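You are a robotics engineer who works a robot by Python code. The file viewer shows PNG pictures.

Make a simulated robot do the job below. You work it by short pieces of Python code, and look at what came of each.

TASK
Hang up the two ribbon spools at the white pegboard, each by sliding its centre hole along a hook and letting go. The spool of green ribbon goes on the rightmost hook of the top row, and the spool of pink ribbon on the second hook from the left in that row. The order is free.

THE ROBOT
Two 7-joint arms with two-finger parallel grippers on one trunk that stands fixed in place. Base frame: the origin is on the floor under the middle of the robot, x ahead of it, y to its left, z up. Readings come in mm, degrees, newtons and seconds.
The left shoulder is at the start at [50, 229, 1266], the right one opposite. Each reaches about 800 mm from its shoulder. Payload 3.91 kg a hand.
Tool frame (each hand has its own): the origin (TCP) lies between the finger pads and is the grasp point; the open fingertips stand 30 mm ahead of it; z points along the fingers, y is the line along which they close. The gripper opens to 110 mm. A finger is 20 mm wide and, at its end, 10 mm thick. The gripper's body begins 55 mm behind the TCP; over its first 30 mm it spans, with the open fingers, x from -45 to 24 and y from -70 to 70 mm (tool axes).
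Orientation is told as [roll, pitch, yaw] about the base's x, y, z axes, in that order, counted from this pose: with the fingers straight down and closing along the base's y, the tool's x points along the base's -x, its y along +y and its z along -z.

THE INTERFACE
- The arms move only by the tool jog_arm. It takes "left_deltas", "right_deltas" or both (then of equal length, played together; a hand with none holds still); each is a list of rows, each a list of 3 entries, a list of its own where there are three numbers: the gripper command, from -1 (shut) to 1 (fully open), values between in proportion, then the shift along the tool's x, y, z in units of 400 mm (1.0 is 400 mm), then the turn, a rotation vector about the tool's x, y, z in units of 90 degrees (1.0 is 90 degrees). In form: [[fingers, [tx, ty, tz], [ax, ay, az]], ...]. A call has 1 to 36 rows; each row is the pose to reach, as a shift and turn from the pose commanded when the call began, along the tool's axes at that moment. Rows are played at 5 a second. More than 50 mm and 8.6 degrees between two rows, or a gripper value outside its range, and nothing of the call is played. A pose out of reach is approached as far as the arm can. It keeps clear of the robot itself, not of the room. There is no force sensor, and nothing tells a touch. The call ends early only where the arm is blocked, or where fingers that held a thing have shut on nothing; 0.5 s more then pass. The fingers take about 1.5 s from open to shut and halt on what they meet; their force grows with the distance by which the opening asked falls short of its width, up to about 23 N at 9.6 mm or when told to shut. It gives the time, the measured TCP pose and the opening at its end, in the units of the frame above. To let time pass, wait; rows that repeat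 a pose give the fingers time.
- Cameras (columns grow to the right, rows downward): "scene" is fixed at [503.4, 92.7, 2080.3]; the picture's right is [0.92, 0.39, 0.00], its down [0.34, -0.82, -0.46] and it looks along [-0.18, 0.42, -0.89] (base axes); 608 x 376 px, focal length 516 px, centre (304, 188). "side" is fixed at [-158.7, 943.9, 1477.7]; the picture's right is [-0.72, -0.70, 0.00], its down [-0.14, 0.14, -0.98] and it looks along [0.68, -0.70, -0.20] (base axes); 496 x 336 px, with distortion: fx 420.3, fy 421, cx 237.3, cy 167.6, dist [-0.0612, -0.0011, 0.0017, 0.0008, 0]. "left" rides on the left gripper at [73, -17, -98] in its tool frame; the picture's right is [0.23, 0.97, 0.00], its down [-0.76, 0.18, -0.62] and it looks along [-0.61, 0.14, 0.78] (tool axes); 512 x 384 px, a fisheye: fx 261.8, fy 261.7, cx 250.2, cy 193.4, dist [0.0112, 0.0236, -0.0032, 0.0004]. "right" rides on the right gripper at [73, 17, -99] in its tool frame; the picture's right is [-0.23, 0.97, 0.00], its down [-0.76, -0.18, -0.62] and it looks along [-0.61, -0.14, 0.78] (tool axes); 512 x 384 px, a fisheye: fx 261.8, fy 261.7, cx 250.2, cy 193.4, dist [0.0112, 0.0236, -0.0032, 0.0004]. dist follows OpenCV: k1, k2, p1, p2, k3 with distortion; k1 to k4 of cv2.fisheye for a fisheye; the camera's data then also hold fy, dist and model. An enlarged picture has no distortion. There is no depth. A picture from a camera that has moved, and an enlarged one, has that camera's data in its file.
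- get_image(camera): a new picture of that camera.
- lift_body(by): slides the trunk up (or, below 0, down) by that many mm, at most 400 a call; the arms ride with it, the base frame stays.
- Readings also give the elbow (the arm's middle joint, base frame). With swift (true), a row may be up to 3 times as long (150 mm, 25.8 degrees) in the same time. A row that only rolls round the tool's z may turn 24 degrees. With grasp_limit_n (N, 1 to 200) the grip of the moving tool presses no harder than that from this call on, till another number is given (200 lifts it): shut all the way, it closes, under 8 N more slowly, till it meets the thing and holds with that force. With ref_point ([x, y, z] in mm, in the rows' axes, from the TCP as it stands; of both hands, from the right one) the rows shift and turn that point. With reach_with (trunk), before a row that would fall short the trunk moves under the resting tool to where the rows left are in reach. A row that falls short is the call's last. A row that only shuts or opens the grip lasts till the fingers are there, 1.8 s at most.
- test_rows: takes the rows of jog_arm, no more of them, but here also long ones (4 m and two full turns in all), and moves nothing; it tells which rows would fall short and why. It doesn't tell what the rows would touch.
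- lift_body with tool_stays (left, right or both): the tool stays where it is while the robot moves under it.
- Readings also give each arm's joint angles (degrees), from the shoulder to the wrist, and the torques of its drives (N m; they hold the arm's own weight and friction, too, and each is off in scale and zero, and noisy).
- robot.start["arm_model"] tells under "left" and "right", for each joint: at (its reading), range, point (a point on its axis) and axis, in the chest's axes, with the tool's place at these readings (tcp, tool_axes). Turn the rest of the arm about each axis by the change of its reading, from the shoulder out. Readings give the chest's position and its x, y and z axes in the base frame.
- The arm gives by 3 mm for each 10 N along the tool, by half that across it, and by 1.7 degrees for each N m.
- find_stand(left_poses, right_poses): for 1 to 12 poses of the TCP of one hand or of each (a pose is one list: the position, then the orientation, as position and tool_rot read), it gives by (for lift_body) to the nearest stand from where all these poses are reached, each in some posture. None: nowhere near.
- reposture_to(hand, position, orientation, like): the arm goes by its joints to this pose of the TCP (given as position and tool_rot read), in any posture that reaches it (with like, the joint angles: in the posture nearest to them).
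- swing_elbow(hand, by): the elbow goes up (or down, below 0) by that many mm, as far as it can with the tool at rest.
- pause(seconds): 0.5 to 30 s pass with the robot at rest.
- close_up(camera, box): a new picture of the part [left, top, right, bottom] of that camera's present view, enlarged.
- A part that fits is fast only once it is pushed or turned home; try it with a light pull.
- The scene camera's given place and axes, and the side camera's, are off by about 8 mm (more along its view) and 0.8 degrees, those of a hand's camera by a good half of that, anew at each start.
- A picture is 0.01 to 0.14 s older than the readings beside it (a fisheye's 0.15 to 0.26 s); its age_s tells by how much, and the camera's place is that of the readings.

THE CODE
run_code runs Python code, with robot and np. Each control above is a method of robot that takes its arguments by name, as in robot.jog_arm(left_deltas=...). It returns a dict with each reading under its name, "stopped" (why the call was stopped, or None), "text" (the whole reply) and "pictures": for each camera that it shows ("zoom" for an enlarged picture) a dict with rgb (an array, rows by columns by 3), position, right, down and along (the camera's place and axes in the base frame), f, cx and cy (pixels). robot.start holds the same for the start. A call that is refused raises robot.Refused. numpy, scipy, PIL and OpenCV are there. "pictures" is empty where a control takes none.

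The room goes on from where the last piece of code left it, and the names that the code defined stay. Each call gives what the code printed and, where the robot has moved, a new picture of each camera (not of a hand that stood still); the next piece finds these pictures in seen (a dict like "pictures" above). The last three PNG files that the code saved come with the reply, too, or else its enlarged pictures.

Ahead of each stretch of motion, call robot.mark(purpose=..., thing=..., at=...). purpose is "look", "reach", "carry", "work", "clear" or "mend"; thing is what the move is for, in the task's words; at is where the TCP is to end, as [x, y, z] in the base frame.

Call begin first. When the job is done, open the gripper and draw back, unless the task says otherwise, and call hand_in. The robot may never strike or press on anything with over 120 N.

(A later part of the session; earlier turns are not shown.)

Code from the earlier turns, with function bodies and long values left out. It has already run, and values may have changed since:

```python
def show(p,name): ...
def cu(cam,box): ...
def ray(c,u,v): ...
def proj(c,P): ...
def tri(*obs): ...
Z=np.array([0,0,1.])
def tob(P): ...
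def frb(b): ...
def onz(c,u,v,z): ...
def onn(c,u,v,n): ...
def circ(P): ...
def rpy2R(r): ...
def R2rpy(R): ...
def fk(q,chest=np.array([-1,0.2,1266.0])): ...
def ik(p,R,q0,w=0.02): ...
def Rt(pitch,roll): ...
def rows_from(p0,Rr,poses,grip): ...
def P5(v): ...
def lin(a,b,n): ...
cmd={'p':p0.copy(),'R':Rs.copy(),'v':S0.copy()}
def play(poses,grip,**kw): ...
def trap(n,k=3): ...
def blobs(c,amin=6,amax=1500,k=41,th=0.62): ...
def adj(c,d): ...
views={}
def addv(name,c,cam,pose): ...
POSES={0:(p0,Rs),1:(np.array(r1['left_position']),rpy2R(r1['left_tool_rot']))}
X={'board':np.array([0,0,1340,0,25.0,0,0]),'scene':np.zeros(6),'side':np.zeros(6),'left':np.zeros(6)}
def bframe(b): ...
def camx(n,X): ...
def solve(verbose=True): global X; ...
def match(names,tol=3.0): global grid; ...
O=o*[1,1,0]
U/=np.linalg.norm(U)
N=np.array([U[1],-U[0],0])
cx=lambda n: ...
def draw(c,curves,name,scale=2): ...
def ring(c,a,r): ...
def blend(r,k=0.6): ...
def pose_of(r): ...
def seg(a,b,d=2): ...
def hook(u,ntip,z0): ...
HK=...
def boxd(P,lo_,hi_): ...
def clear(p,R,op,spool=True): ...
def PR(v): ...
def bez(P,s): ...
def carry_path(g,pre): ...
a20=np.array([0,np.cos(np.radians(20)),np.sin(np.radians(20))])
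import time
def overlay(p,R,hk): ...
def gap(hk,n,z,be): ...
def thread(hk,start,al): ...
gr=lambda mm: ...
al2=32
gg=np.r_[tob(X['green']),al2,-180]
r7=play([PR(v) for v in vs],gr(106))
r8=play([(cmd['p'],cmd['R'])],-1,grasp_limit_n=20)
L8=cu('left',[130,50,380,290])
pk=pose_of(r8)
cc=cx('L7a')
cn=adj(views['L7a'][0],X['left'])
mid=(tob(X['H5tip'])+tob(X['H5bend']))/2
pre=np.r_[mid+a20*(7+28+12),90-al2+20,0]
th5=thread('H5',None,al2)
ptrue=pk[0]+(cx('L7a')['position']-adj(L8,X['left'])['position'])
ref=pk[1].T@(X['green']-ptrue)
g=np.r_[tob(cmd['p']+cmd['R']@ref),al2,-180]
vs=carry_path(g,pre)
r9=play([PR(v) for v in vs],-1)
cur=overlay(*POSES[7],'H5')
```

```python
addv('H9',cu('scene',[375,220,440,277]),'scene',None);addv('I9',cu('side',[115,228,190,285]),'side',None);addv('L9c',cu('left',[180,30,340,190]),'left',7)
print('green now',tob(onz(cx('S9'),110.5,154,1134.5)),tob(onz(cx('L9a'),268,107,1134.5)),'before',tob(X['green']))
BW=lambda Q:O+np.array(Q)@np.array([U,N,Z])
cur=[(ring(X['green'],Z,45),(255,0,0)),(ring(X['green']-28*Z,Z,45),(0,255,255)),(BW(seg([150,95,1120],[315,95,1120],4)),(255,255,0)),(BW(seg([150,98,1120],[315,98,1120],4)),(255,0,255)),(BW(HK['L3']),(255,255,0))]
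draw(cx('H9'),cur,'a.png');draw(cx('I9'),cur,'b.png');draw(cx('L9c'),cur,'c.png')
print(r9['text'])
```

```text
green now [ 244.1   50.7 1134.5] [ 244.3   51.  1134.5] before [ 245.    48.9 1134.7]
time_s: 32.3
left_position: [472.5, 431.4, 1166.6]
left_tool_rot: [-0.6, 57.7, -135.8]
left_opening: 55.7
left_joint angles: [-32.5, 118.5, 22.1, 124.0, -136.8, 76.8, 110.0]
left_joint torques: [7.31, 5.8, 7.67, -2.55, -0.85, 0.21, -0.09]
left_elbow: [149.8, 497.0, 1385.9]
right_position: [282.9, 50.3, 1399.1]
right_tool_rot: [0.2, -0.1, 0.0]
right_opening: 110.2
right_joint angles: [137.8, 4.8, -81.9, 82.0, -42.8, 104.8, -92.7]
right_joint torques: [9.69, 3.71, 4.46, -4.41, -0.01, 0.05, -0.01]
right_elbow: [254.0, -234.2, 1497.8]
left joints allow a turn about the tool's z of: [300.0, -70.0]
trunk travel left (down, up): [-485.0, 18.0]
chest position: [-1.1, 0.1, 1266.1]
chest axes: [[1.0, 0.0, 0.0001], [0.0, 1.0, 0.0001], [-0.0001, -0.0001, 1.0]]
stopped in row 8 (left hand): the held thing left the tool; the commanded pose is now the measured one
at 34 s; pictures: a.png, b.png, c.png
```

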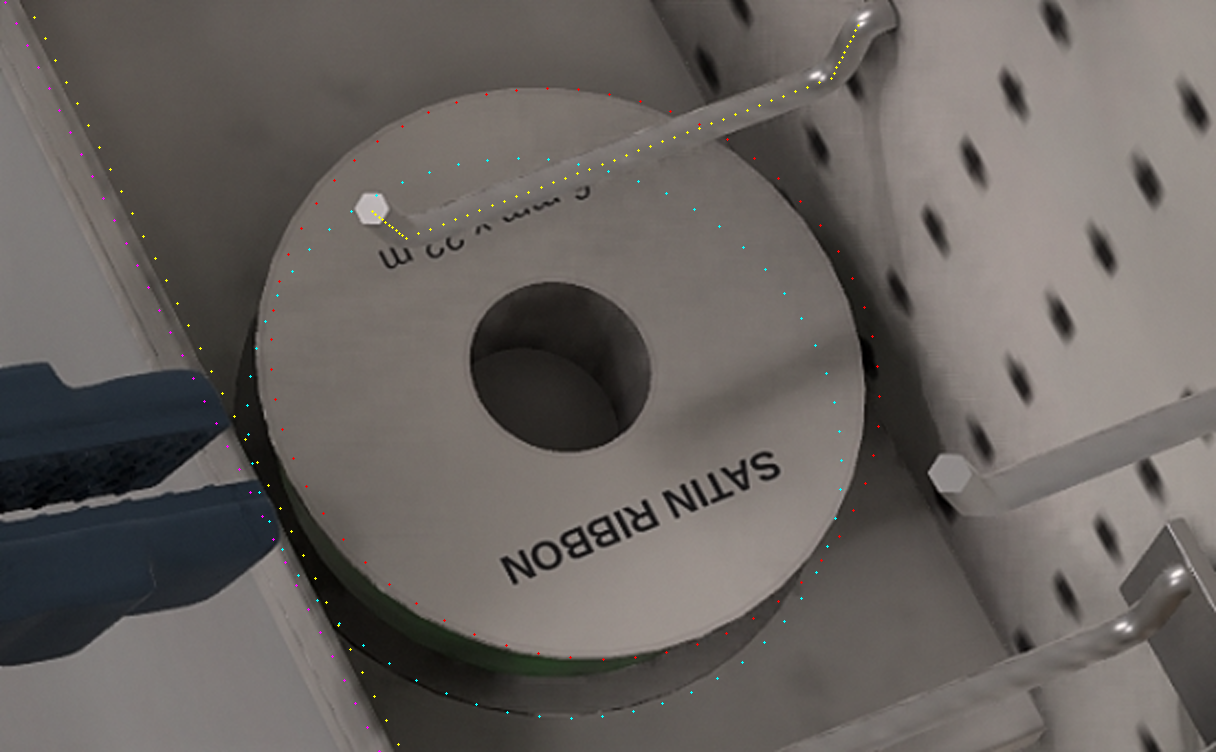

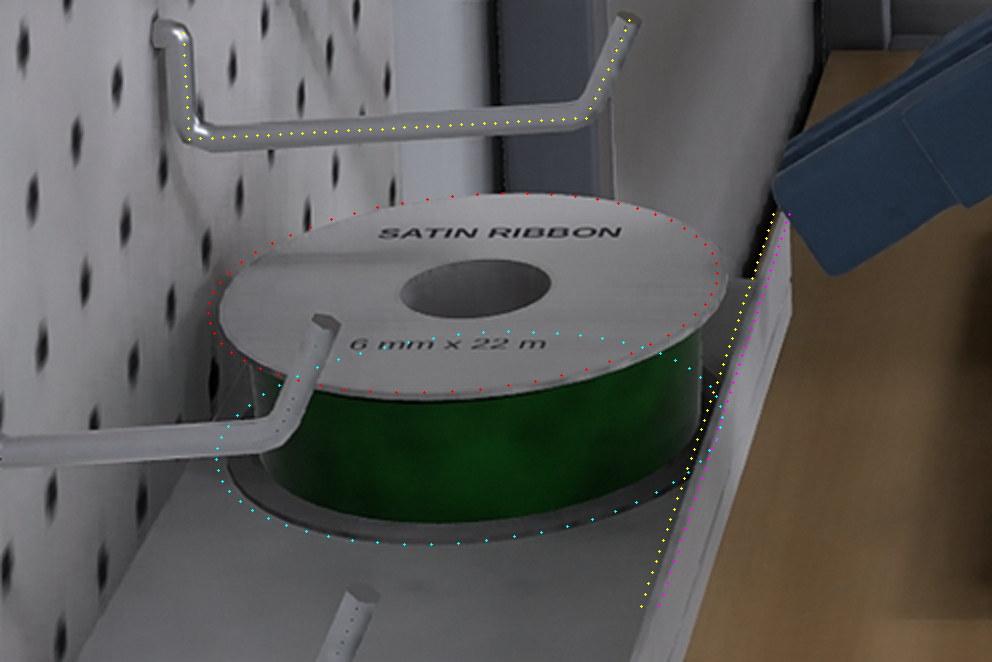

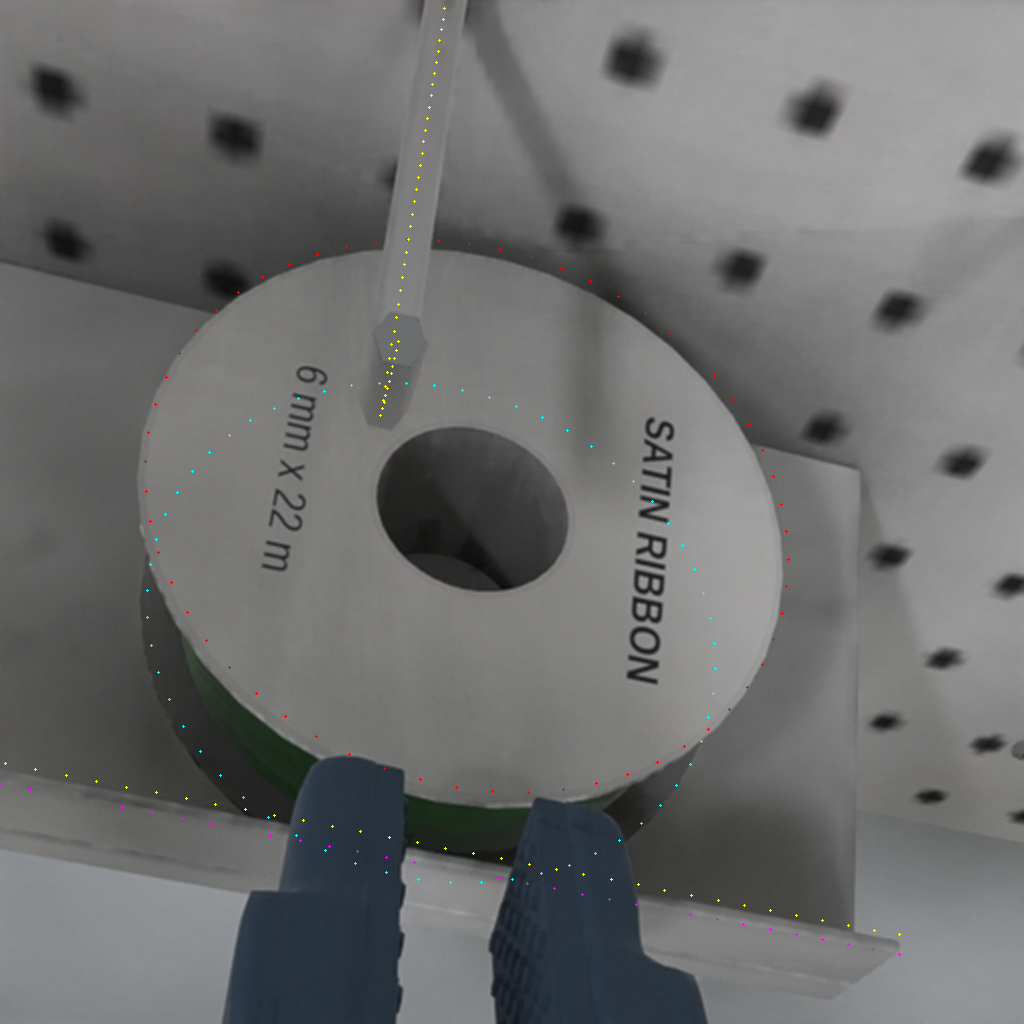

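```python
green2=frb([244.2,50.7,1134.5])
ref=np.array([2.5,0,12.5]);gg=np.r_[tob(green2),al2,-180]
a=np.r_[tob(cmd['p']+cmd['R']@ref),al2,-180];print(a)
vs=[a+(gg-a)*s for s in (.08,.25,.45,.64,.8,.92,.98,1)]
for v in vs:
    c_=clear(*PR(v),106,False);print(v,c_);assert c_[0][1]>7
robot.mark(purpose='mend',thing='spool of green ribbon',at=PR(gg)[0].tolist())
r10=play([(cmd['p'],cmd['R'])]+[PR(v) for v in vs],gr(106))
L10=cu('left',[130,50,380,290]);T10=cu('side',[115,228,190,285])
pk=pose_of(r10);print('green in tool',pk[1].T@(green2-pk[0]))
```

```text
[ 244.4  125.  1162.    32.  -180. ]
[ 244.4  119.  1159.8   32.  -180. ] [('lip-f', 24.7), ('L4a-f', 30.1)]
[ 244.3  106.4 1155.2   32.  -180. ] [('lip-f', 15.5), ('L4a-f', 25.0)]
[ 244.3   91.6 1149.6   32.  -180. ] [('lip-f', 14.3), ('L4a-f2', 17.7)]
[ 244.3   77.4 1144.4   32.  -180. ] [('lip-f2', 14.5), ('L4a-f2', 14.5)]
[ 244.2   65.6 1140.    32.  -180. ] [('L4a-f2', 12.2), ('lip-f2', 17.0)]
[ 244.2   56.6 1136.7   32.  -180. ] [('L4a-f2', 10.6), ('L3-body', 16.0)]
[ 244.2   52.2 1135.1   32.  -180. ] [('L4a-f2', 9.8), ('L3-body', 11.5)]
[ 244.2   50.7 1134.5   32.  -180. ] [('L4a-f2', 9.6), ('L3-body', 10.0)]
stopped None t 37.0 tcp [ 243.6   62.7 1137.3] aim [ 244.2   62.6 1139. ] rot err [-0.19, 0.1, 0.3] open 105.8
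 q [-41.9, 120.4, 22.6, 108.5, -140.1, 64.5, 108.3] tq [8.72, 5.84, 8.1, -2.23, -1.01, 0.22, 0.05] chest [-1.0, 0.2, 1266.1]
green in tool [ 4.   0.6 11.7]
at 37 s; pictures: scene, left, side, 097_zoom.png, 098_zoom.png
```

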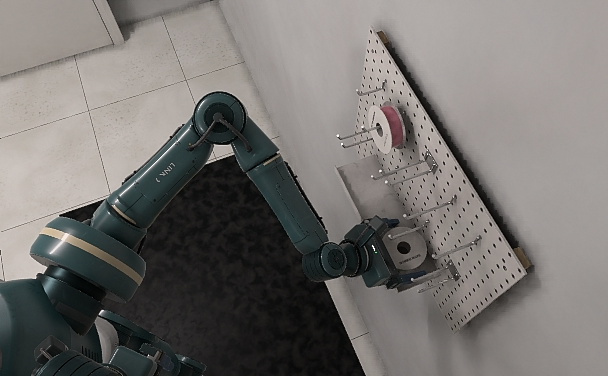

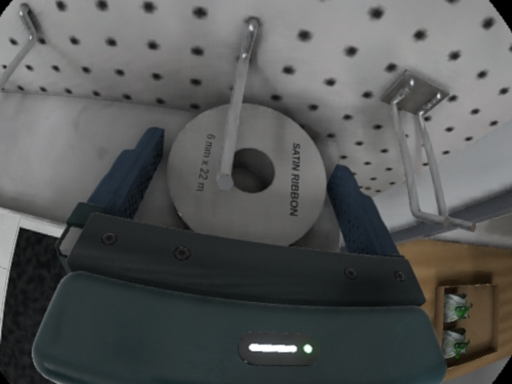

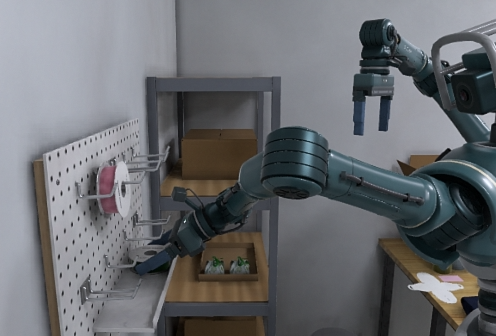

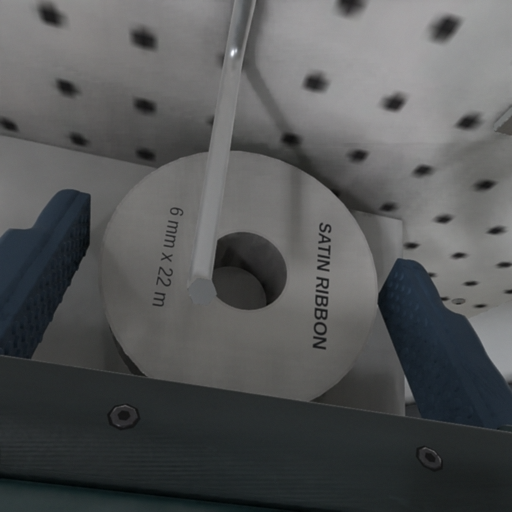

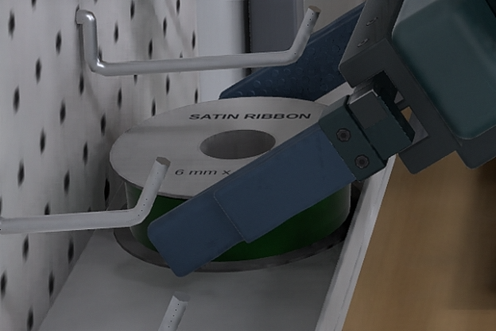

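```python
pc,Rc=cmd['p'].copy(),cmd['R'].copy()
r11=play([(pc,Rc)]+[(pc+dn*N+dz*Z,Rc) for dn,dz in [(-1.8,2),(-2.6,6),(-2.6,12),(-2.6,18),(-2.6,22),(-2.6,23.5)]],-1,grasp_limit_n=200)
POSES[8]=pose_of(r11);X['v8']=np.zeros(6)
addv('L11',cu('left',[130,50,380,290]),'left',8);addv('T11',cu('side',[115,222,190,279]),'side',None)
cur=overlay(*POSES[8],'L3')+[(BW(seg([150,96,1120],[315,96,1120],4)),(255,255,0)),(BW(seg([244,96,1106],[244,96,1120],1)),(255,0,255))]
draw(cx('L11'),cur,'a.png');draw(cx('T11'),cur,'b.png')
```

```text
stopped None t 39.1 tcp [ 244.8   60.4 1161.1] aim [ 244.2   60.  1162.5] rot err [-0.03, 0.1, 0.15] open 89.0
 q [-38.3, 120.2, 22.8, 108.2, -136.8, 65.2, 104.6] tq [9.15, 5.97, 8.34, -2.92, -0.97, 0.21, -0.03] chest [-1.0, 0.2, 1266.1]
at 39 s; pictures: scene, left, side, a.png, b.png
```

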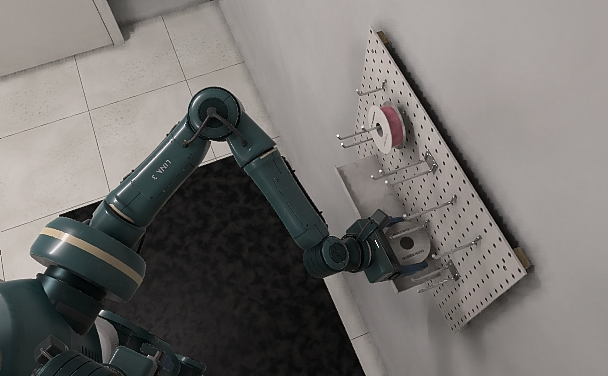

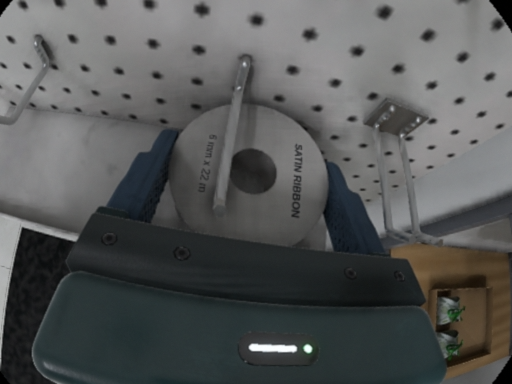

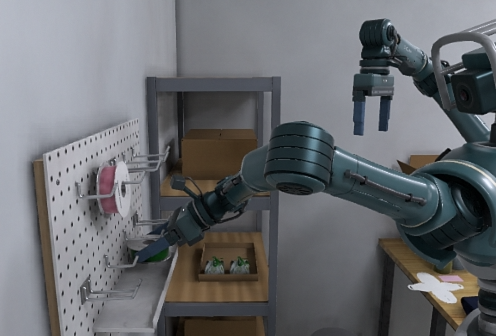

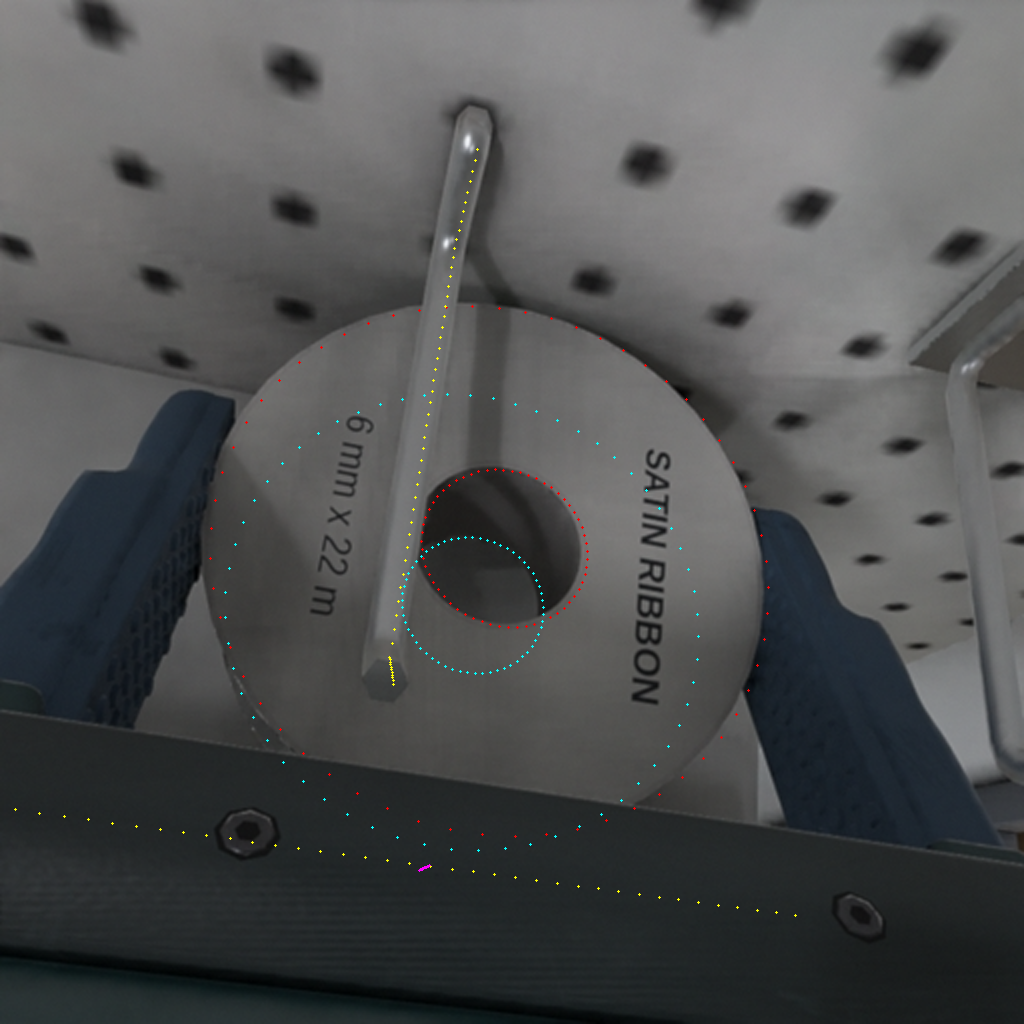

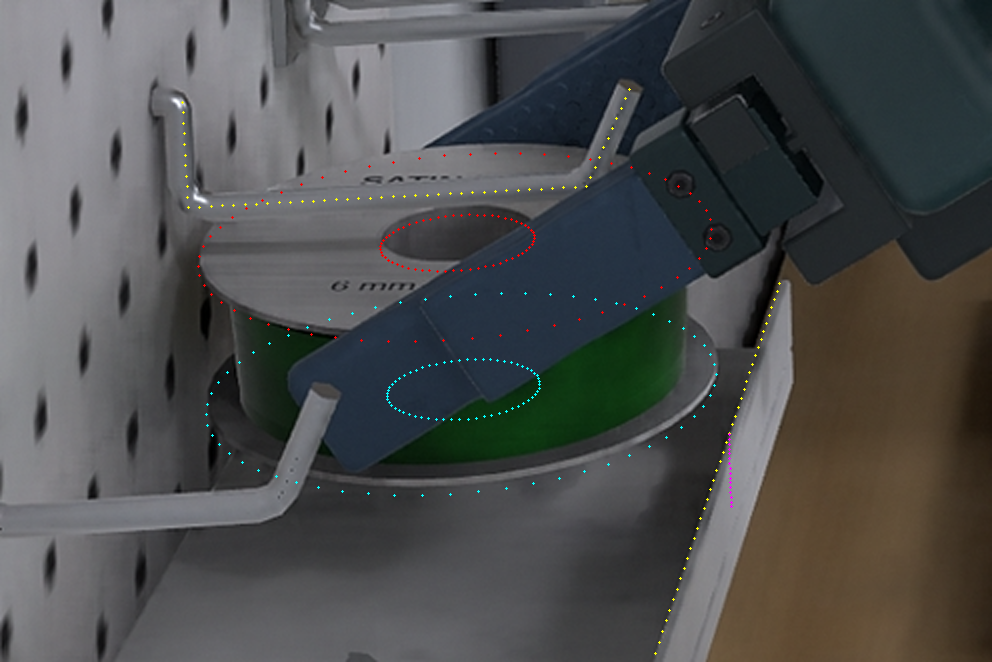

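```python
ref=np.array([3.7,0,12.3])
g=np.r_[tob(cmd['p']+cmd['R']@ref),al2,-180];print(g)
vs=[g+[0,dn,dz,0,0] for dn,dz in [(4,0),(13,0),(27,0),(44,0),(62,.5),(78,1)]]
a=vs[-1];w=np.r_[.35,.7,np.ones(23),.85,.6,.35,.15,.04];ss=np.cumsum(w)/w.sum()
vs+=[np.r_[bez([a[:3],[a[0],225,a[2]+8],[pre[0],190,pre[2]+10],pre[:3]],s),a[3:]+(pre[3:]-a[3:])*s] for s in ss]
cl=[clear(*PR(v),90)[0] for v in vs];print(cl);assert min(c[1] for c in cl)>7.5
robot.mark(purpose='carry',thing='spool of green ribbon',at=PR([329.6,46,1314,61,0])[0].tolist())
r12=play([PR(v) for v in vs],-1)
POSES[9]=pose_of(r12);X['v9']=np.zeros(6)
addv('L12a',cu('left',[150,70,350,260]),'left',9);addv('L12b',cu('left',[300,60,480,240]),'left',9);addv('T12',cu('side',[115,120,205,190]),'side',None);addv('S12',cu('scene',[395,215,495,295]),'scene',None)
if r12['stopped'] is None:
    match(['L12a','L12b'],4);solve(False);match(['L12a','L12b'],1.5);solve(False);print(X['v9'],tob(POSES[9][0]+POSES[9][1]@ref))
    cur=overlay(*POSES[9],'H5')
    draw(cx('L12a'),cur,'a.png');draw(cx('T12'),cur,'b.png');draw(cx('S12'),cur,'c.png')
```

```text
[ 244.2   47.6 1159.1   32.  -180. ]
[('L3-spool', 8.3), ('L3-spool', 8.8), ('L3-spool', 9.5), ('L3-spool', 10.4), ('L3-spool', 10.8), ('lip-spool', 12.1), ('lip-spool', 11.2), ('lip-spool', 11.0), ('lip-spool', 15.8), ('lip-spool', 24.2), ('lip-spool', 33.5), ('L3-spool', 42.2), ('L3-spool', 47.2), ('L3-spool', 50.4), ('L3-spool', 52.9), ('L3-spool', 57.3), ('L3-spool', 63.6), ('L3-spool', 71.3), ('H4-f2', 66.8), ('H4-f2', 60.1), ('H4-f2', 57.4), ('H5-f2', 58.5), ('H5-f2', 49.7), ('H5-f2', 40.7), ('H5-f2', 35.4), ('H5-spool', 33.4), ('H5-spool', 28.0), ('H5-spool', 26.5), ('H5-spool', 27.2), ('H5-spool', 25.6), ('H5-spool', 21.9), ('H5-spool', 17.5), ('H5-spool', 14.3), ('H5-spool',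 12.1), ('H5-spool', 11.2), ('H5-spool', 10.9)]
stopped None t 46.5 tcp [ 330.5  120.3 1363.3] aim [ 329.6  121.3 1364. ] rot err [0.27, 0.1, -0.12] open 89.0
 q [-40.8, 145.4, 48.7, 54.8, -63.3, 98.5, -126.2] tq [11.8, 3.49, 5.83, -3.63, -0.32, -0.11, 0.02] chest [-1.0, 0.3, 1266.3]
[-0.5  0.  -0.2  0.  -0.1  0. ] [ 330.5  121.4 1350.5]
at 47 s; pictures: scene, left, side, a.png, b.png, c.png
```

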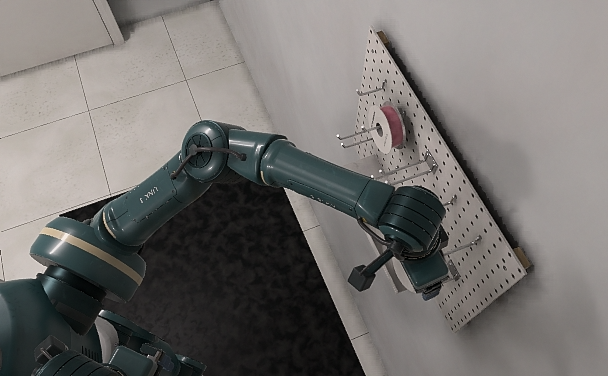

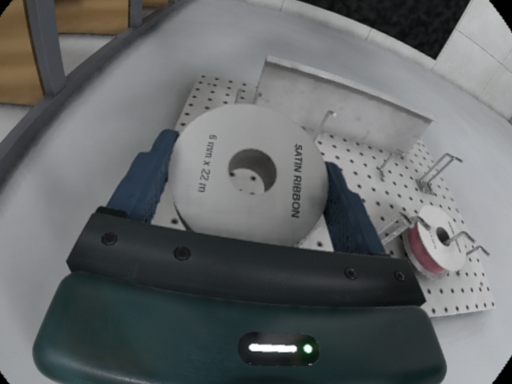

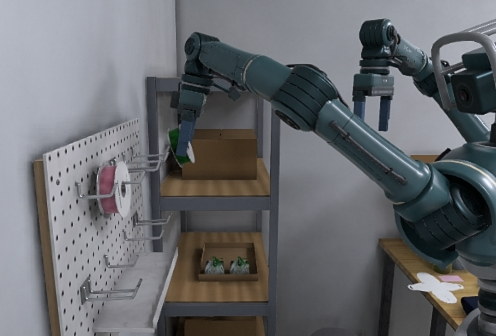

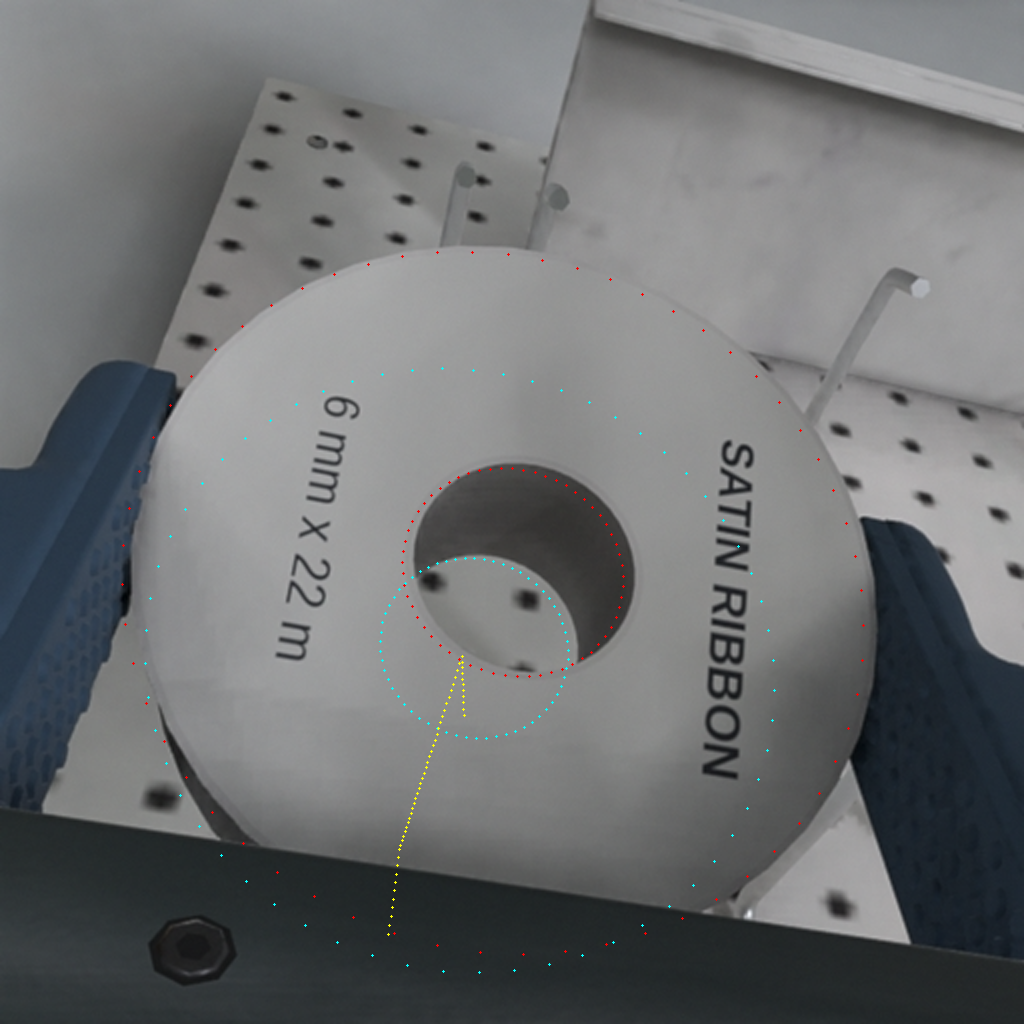

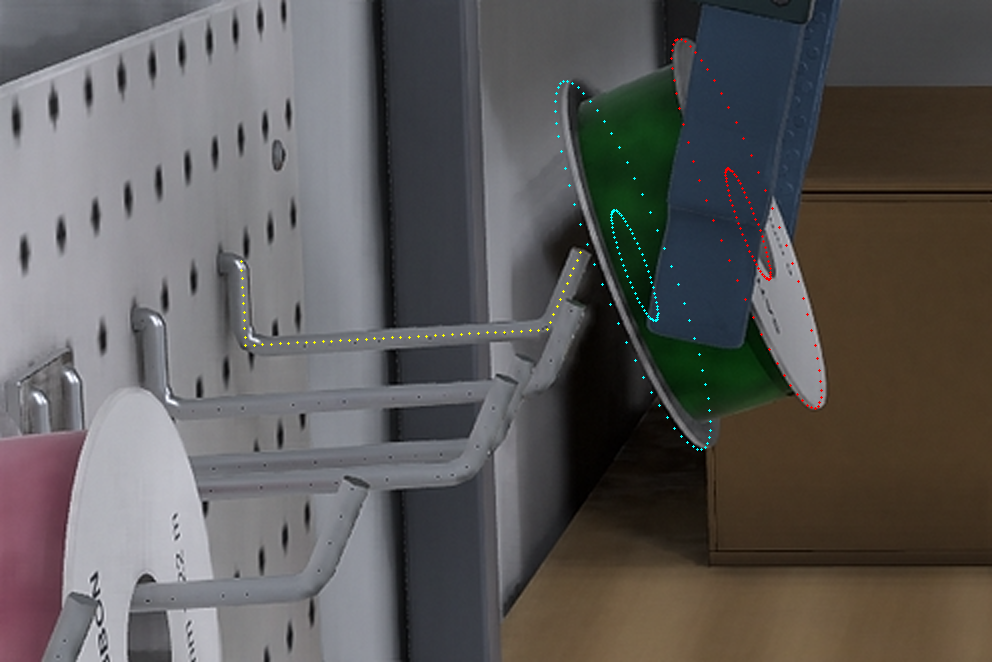

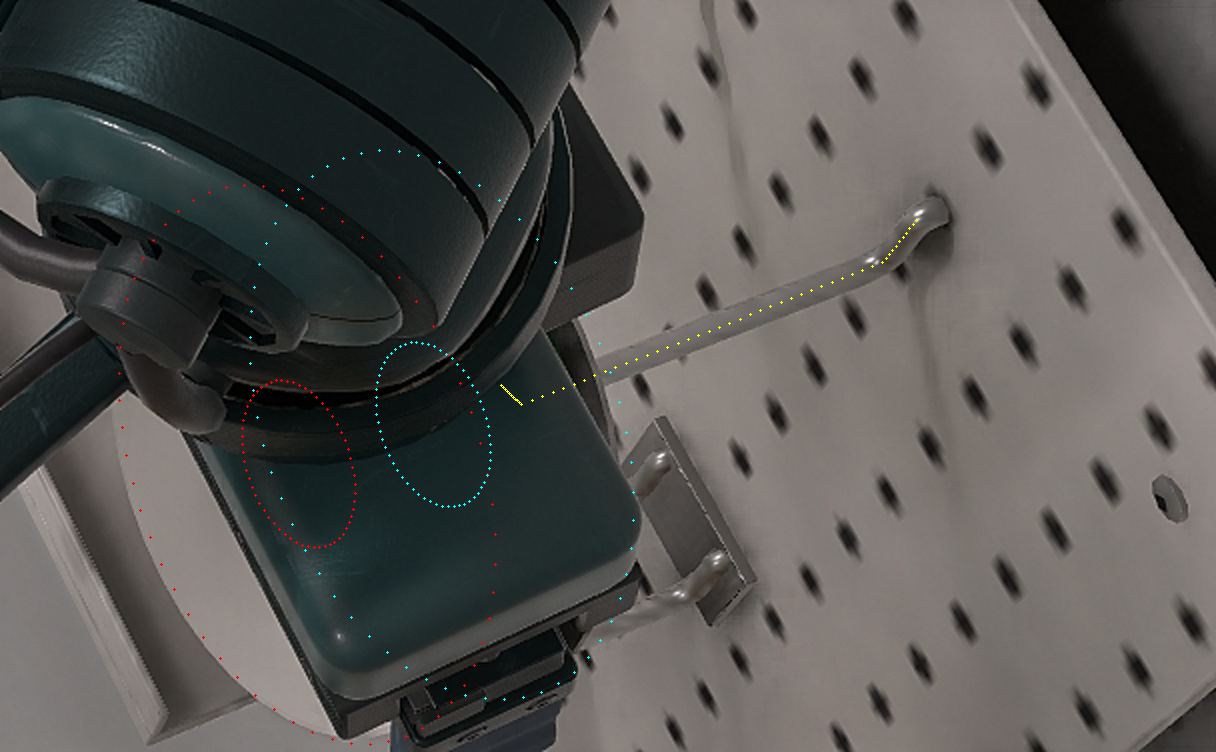

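```python
cmd['p']=cmd['p']-0.6*Z
vs=thread('H5',None,al2)
vs[0][1:3]-=3*np.array([1,np.tan(np.radians(20))]);vs[1][1:3]-=1.5*np.array([1,np.tan(np.radians(20))])
vs[-3][2]=1317.3;vs[-2][2]=1315.0;vs[-1][2]=1314.0
for v in vs:
    c_=clear(*PR(v),90);print(v,c_);assert c_[0][1]>0.2 and c_[1][1]>8
r13=play([PR(v) for v in vs],-1)
POSES[10]=pose_of(r13);X['v10']=np.zeros(6)
cu('left',[190,110,320,270]);cu('side',[115,120,205,190]);_=cu('scene',[415,205,515,285])
```

```text
[ 329.6  119.  1350.4   78.     0. ] [('H5-spool', 8.3), ('H4-f2', 19.6)]
[ 329.6  114.5 1348.7   78.     0. ] [('H5-spool', 5.4), ('H4-f2', 17.0)]
[ 329.6  109.  1346.7   78.     0. ] [('H5-spool', 4.6), ('H4-f2', 15.1)]
[ 329.6  102.  1344.2   78.     0. ] [('H5-spool', 4.5), ('H4-f2', 13.7)]
[ 329.6   95.  1341.    78.     0. ] [('H5-spool', 3.9), ('H4-f2', 13.1)]
[ 329.6   89.  1338.6   77.     0. ] [('H5-spool', 3.8), ('H4-f2', 13.1)]
[ 329.6   83.  1336.1   75.     0. ] [('H5-spool', 3.7), ('H4-f2', 13.1)]
[ 329.6   77.  1331.7   71.     0. ] [('H5-spool', 5.9), ('H4-f2', 13.1)]
[ 329.6   71.  1327.8   67.     0. ] [('H5-spool', 9.0), ('H4-f2', 13.1)]
[ 329.6   64.  1326.    63.     0. ] [('H5-spool', 10.5), ('H4-f2', 13.1)]
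[ 329.6   57.  1323.6   61.     0. ] [('H5-spool', 9.5), ('H4-f2', 13.1)]
[ 329.6   51.  1320.8   61.     0. ] [('H5-spool', 7.0), ('H4-f2', 13.1)]
[ 329.6   47.  1317.3   61.     0. ] [('H5-spool', 3.7), ('H4-f2', 13.1)]
[ 329.6   46.  1315.    61.     0. ] [('H5-spool', 1.5), ('H4-f2', 13.1)]
[ 329.6   46.  1314.    61.     0. ] [('H5-spool', 0.5), ('H4-f2', 13.1)]
stopped None t 49.7 tcp [ 328.8   48.8 1326.6] aim [ 329.6   48.7 1326.6] rot err [0.04, 0.2, 0.07] open 89.0
 q [-44.2, 142.4, 46.3, 59.1, -78.1, 81.8, -124.8] tq [12.31, 3.38, 6.08, -3.69, -0.6, -0.14, 0.04] chest [1.4, -0.1, 1265.5]
at 50 s; pictures: scene, left, side, 111_zoom.png, 112_zoom.png, 113_zoom.png
```

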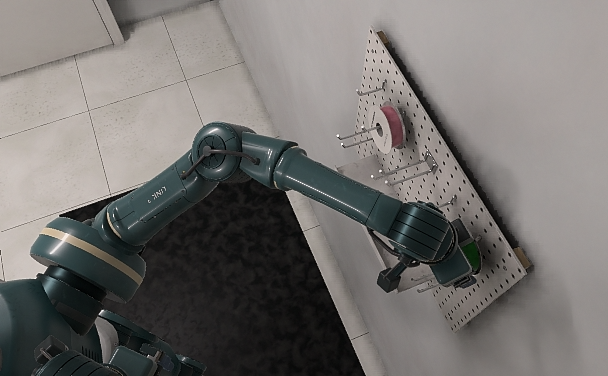

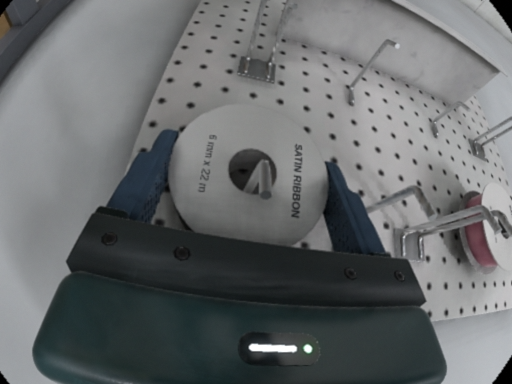

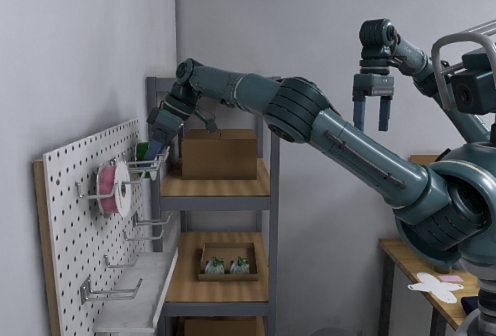

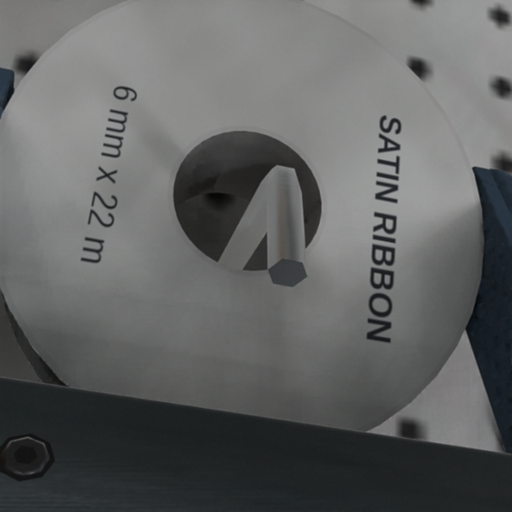

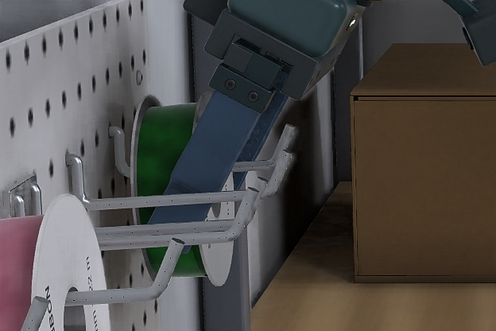

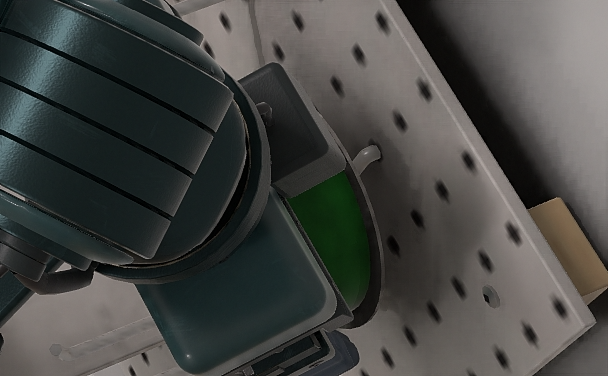

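```python
end=vs[-1].copy()
out=[end+[du,dn,dz,0,0] for du,dn,dz in [(0,0,0),(.5,7,2),(1,22,5),(1,45,9),(1,72,13),(0,100,17),(-2,128,20),(-4,152,23),(-5,168,25),(-5,174,25)]]
ops=[100]*6+[110]*4
for v,o_ in zip(out,ops):
    c_=clear(*PR(v),o_,False);assert c_[0][1]>7,(v,c_)
t_=robot.test_rows(left_deltas=rows_from(cmd['p'],cmd['R'],[PR(v) for v in out],1))['text'];print(t_);assert 'every row' in t_
robot.mark(purpose='clear',thing='spool of green ribbon',at=PR(out[-1])[0].tolist())
r14=play([PR(v) for v in out],[gr(o_) for o_ in ops])
cu('scene',[420,205,520,285]);cu('side',[65,125,195,225]);_=cu('scene',[345,75,435,160])
```

```text
every row is in reach
stopped None t 52.4 tcp [ 324.8  223.2 1352.7] aim [ 324.6  222.7 1351.6] rot err [0.34, -0.1, 0.07] open 110.2
 q [-24.6, 138.0, 47.8, 96.9, -75.0, 91.3, -97.8] tq [8.21, 3.83, 7.06, -4.85, -0.57, 0.03, -0.09] chest [1.4, -0.1, 1266.0]
at 52 s; pictures: scene, left, side, 117_zoom.png, 118_zoom.png, 119_zoom.png
```

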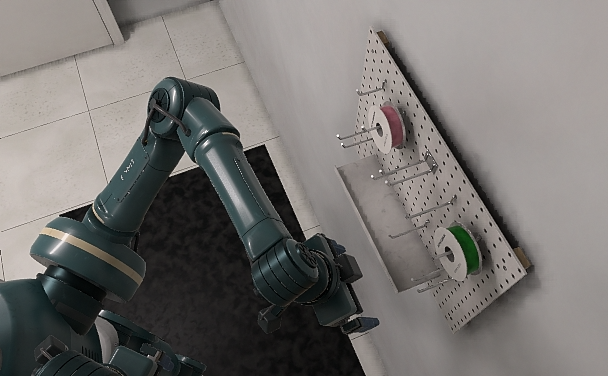

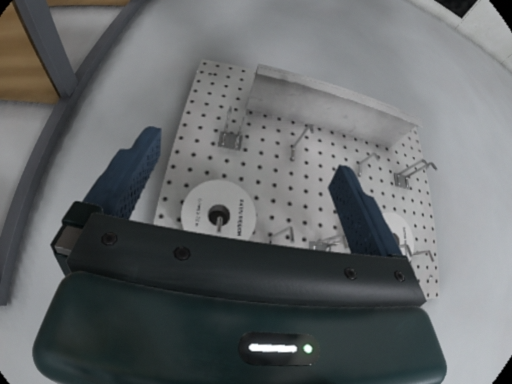

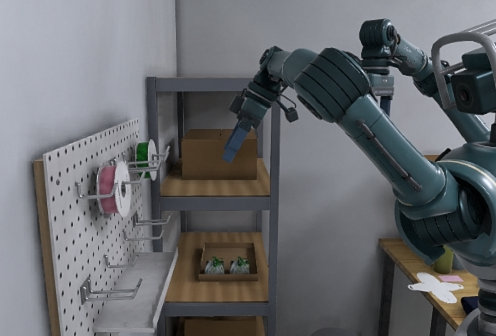

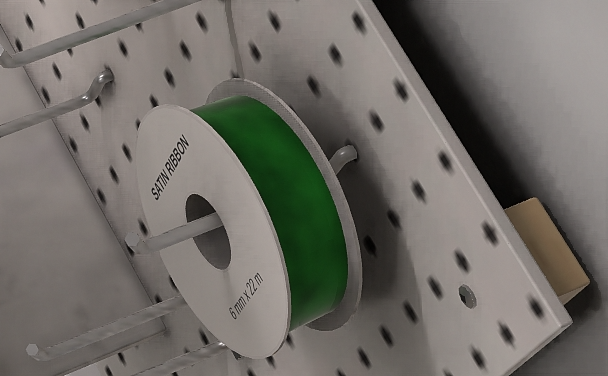

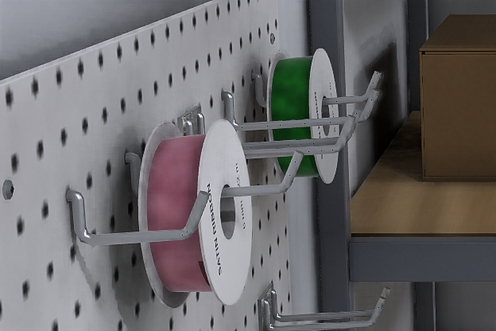

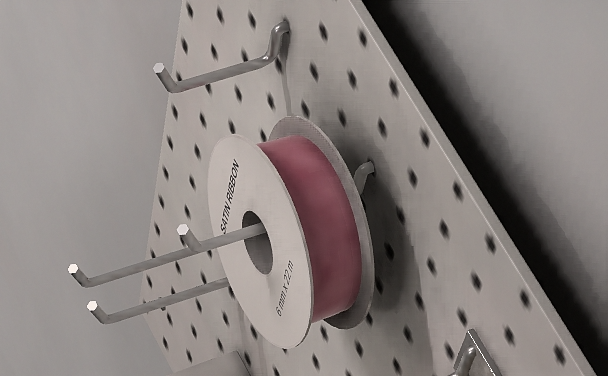

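Request:
hand_in()

```text
Handed in.
```

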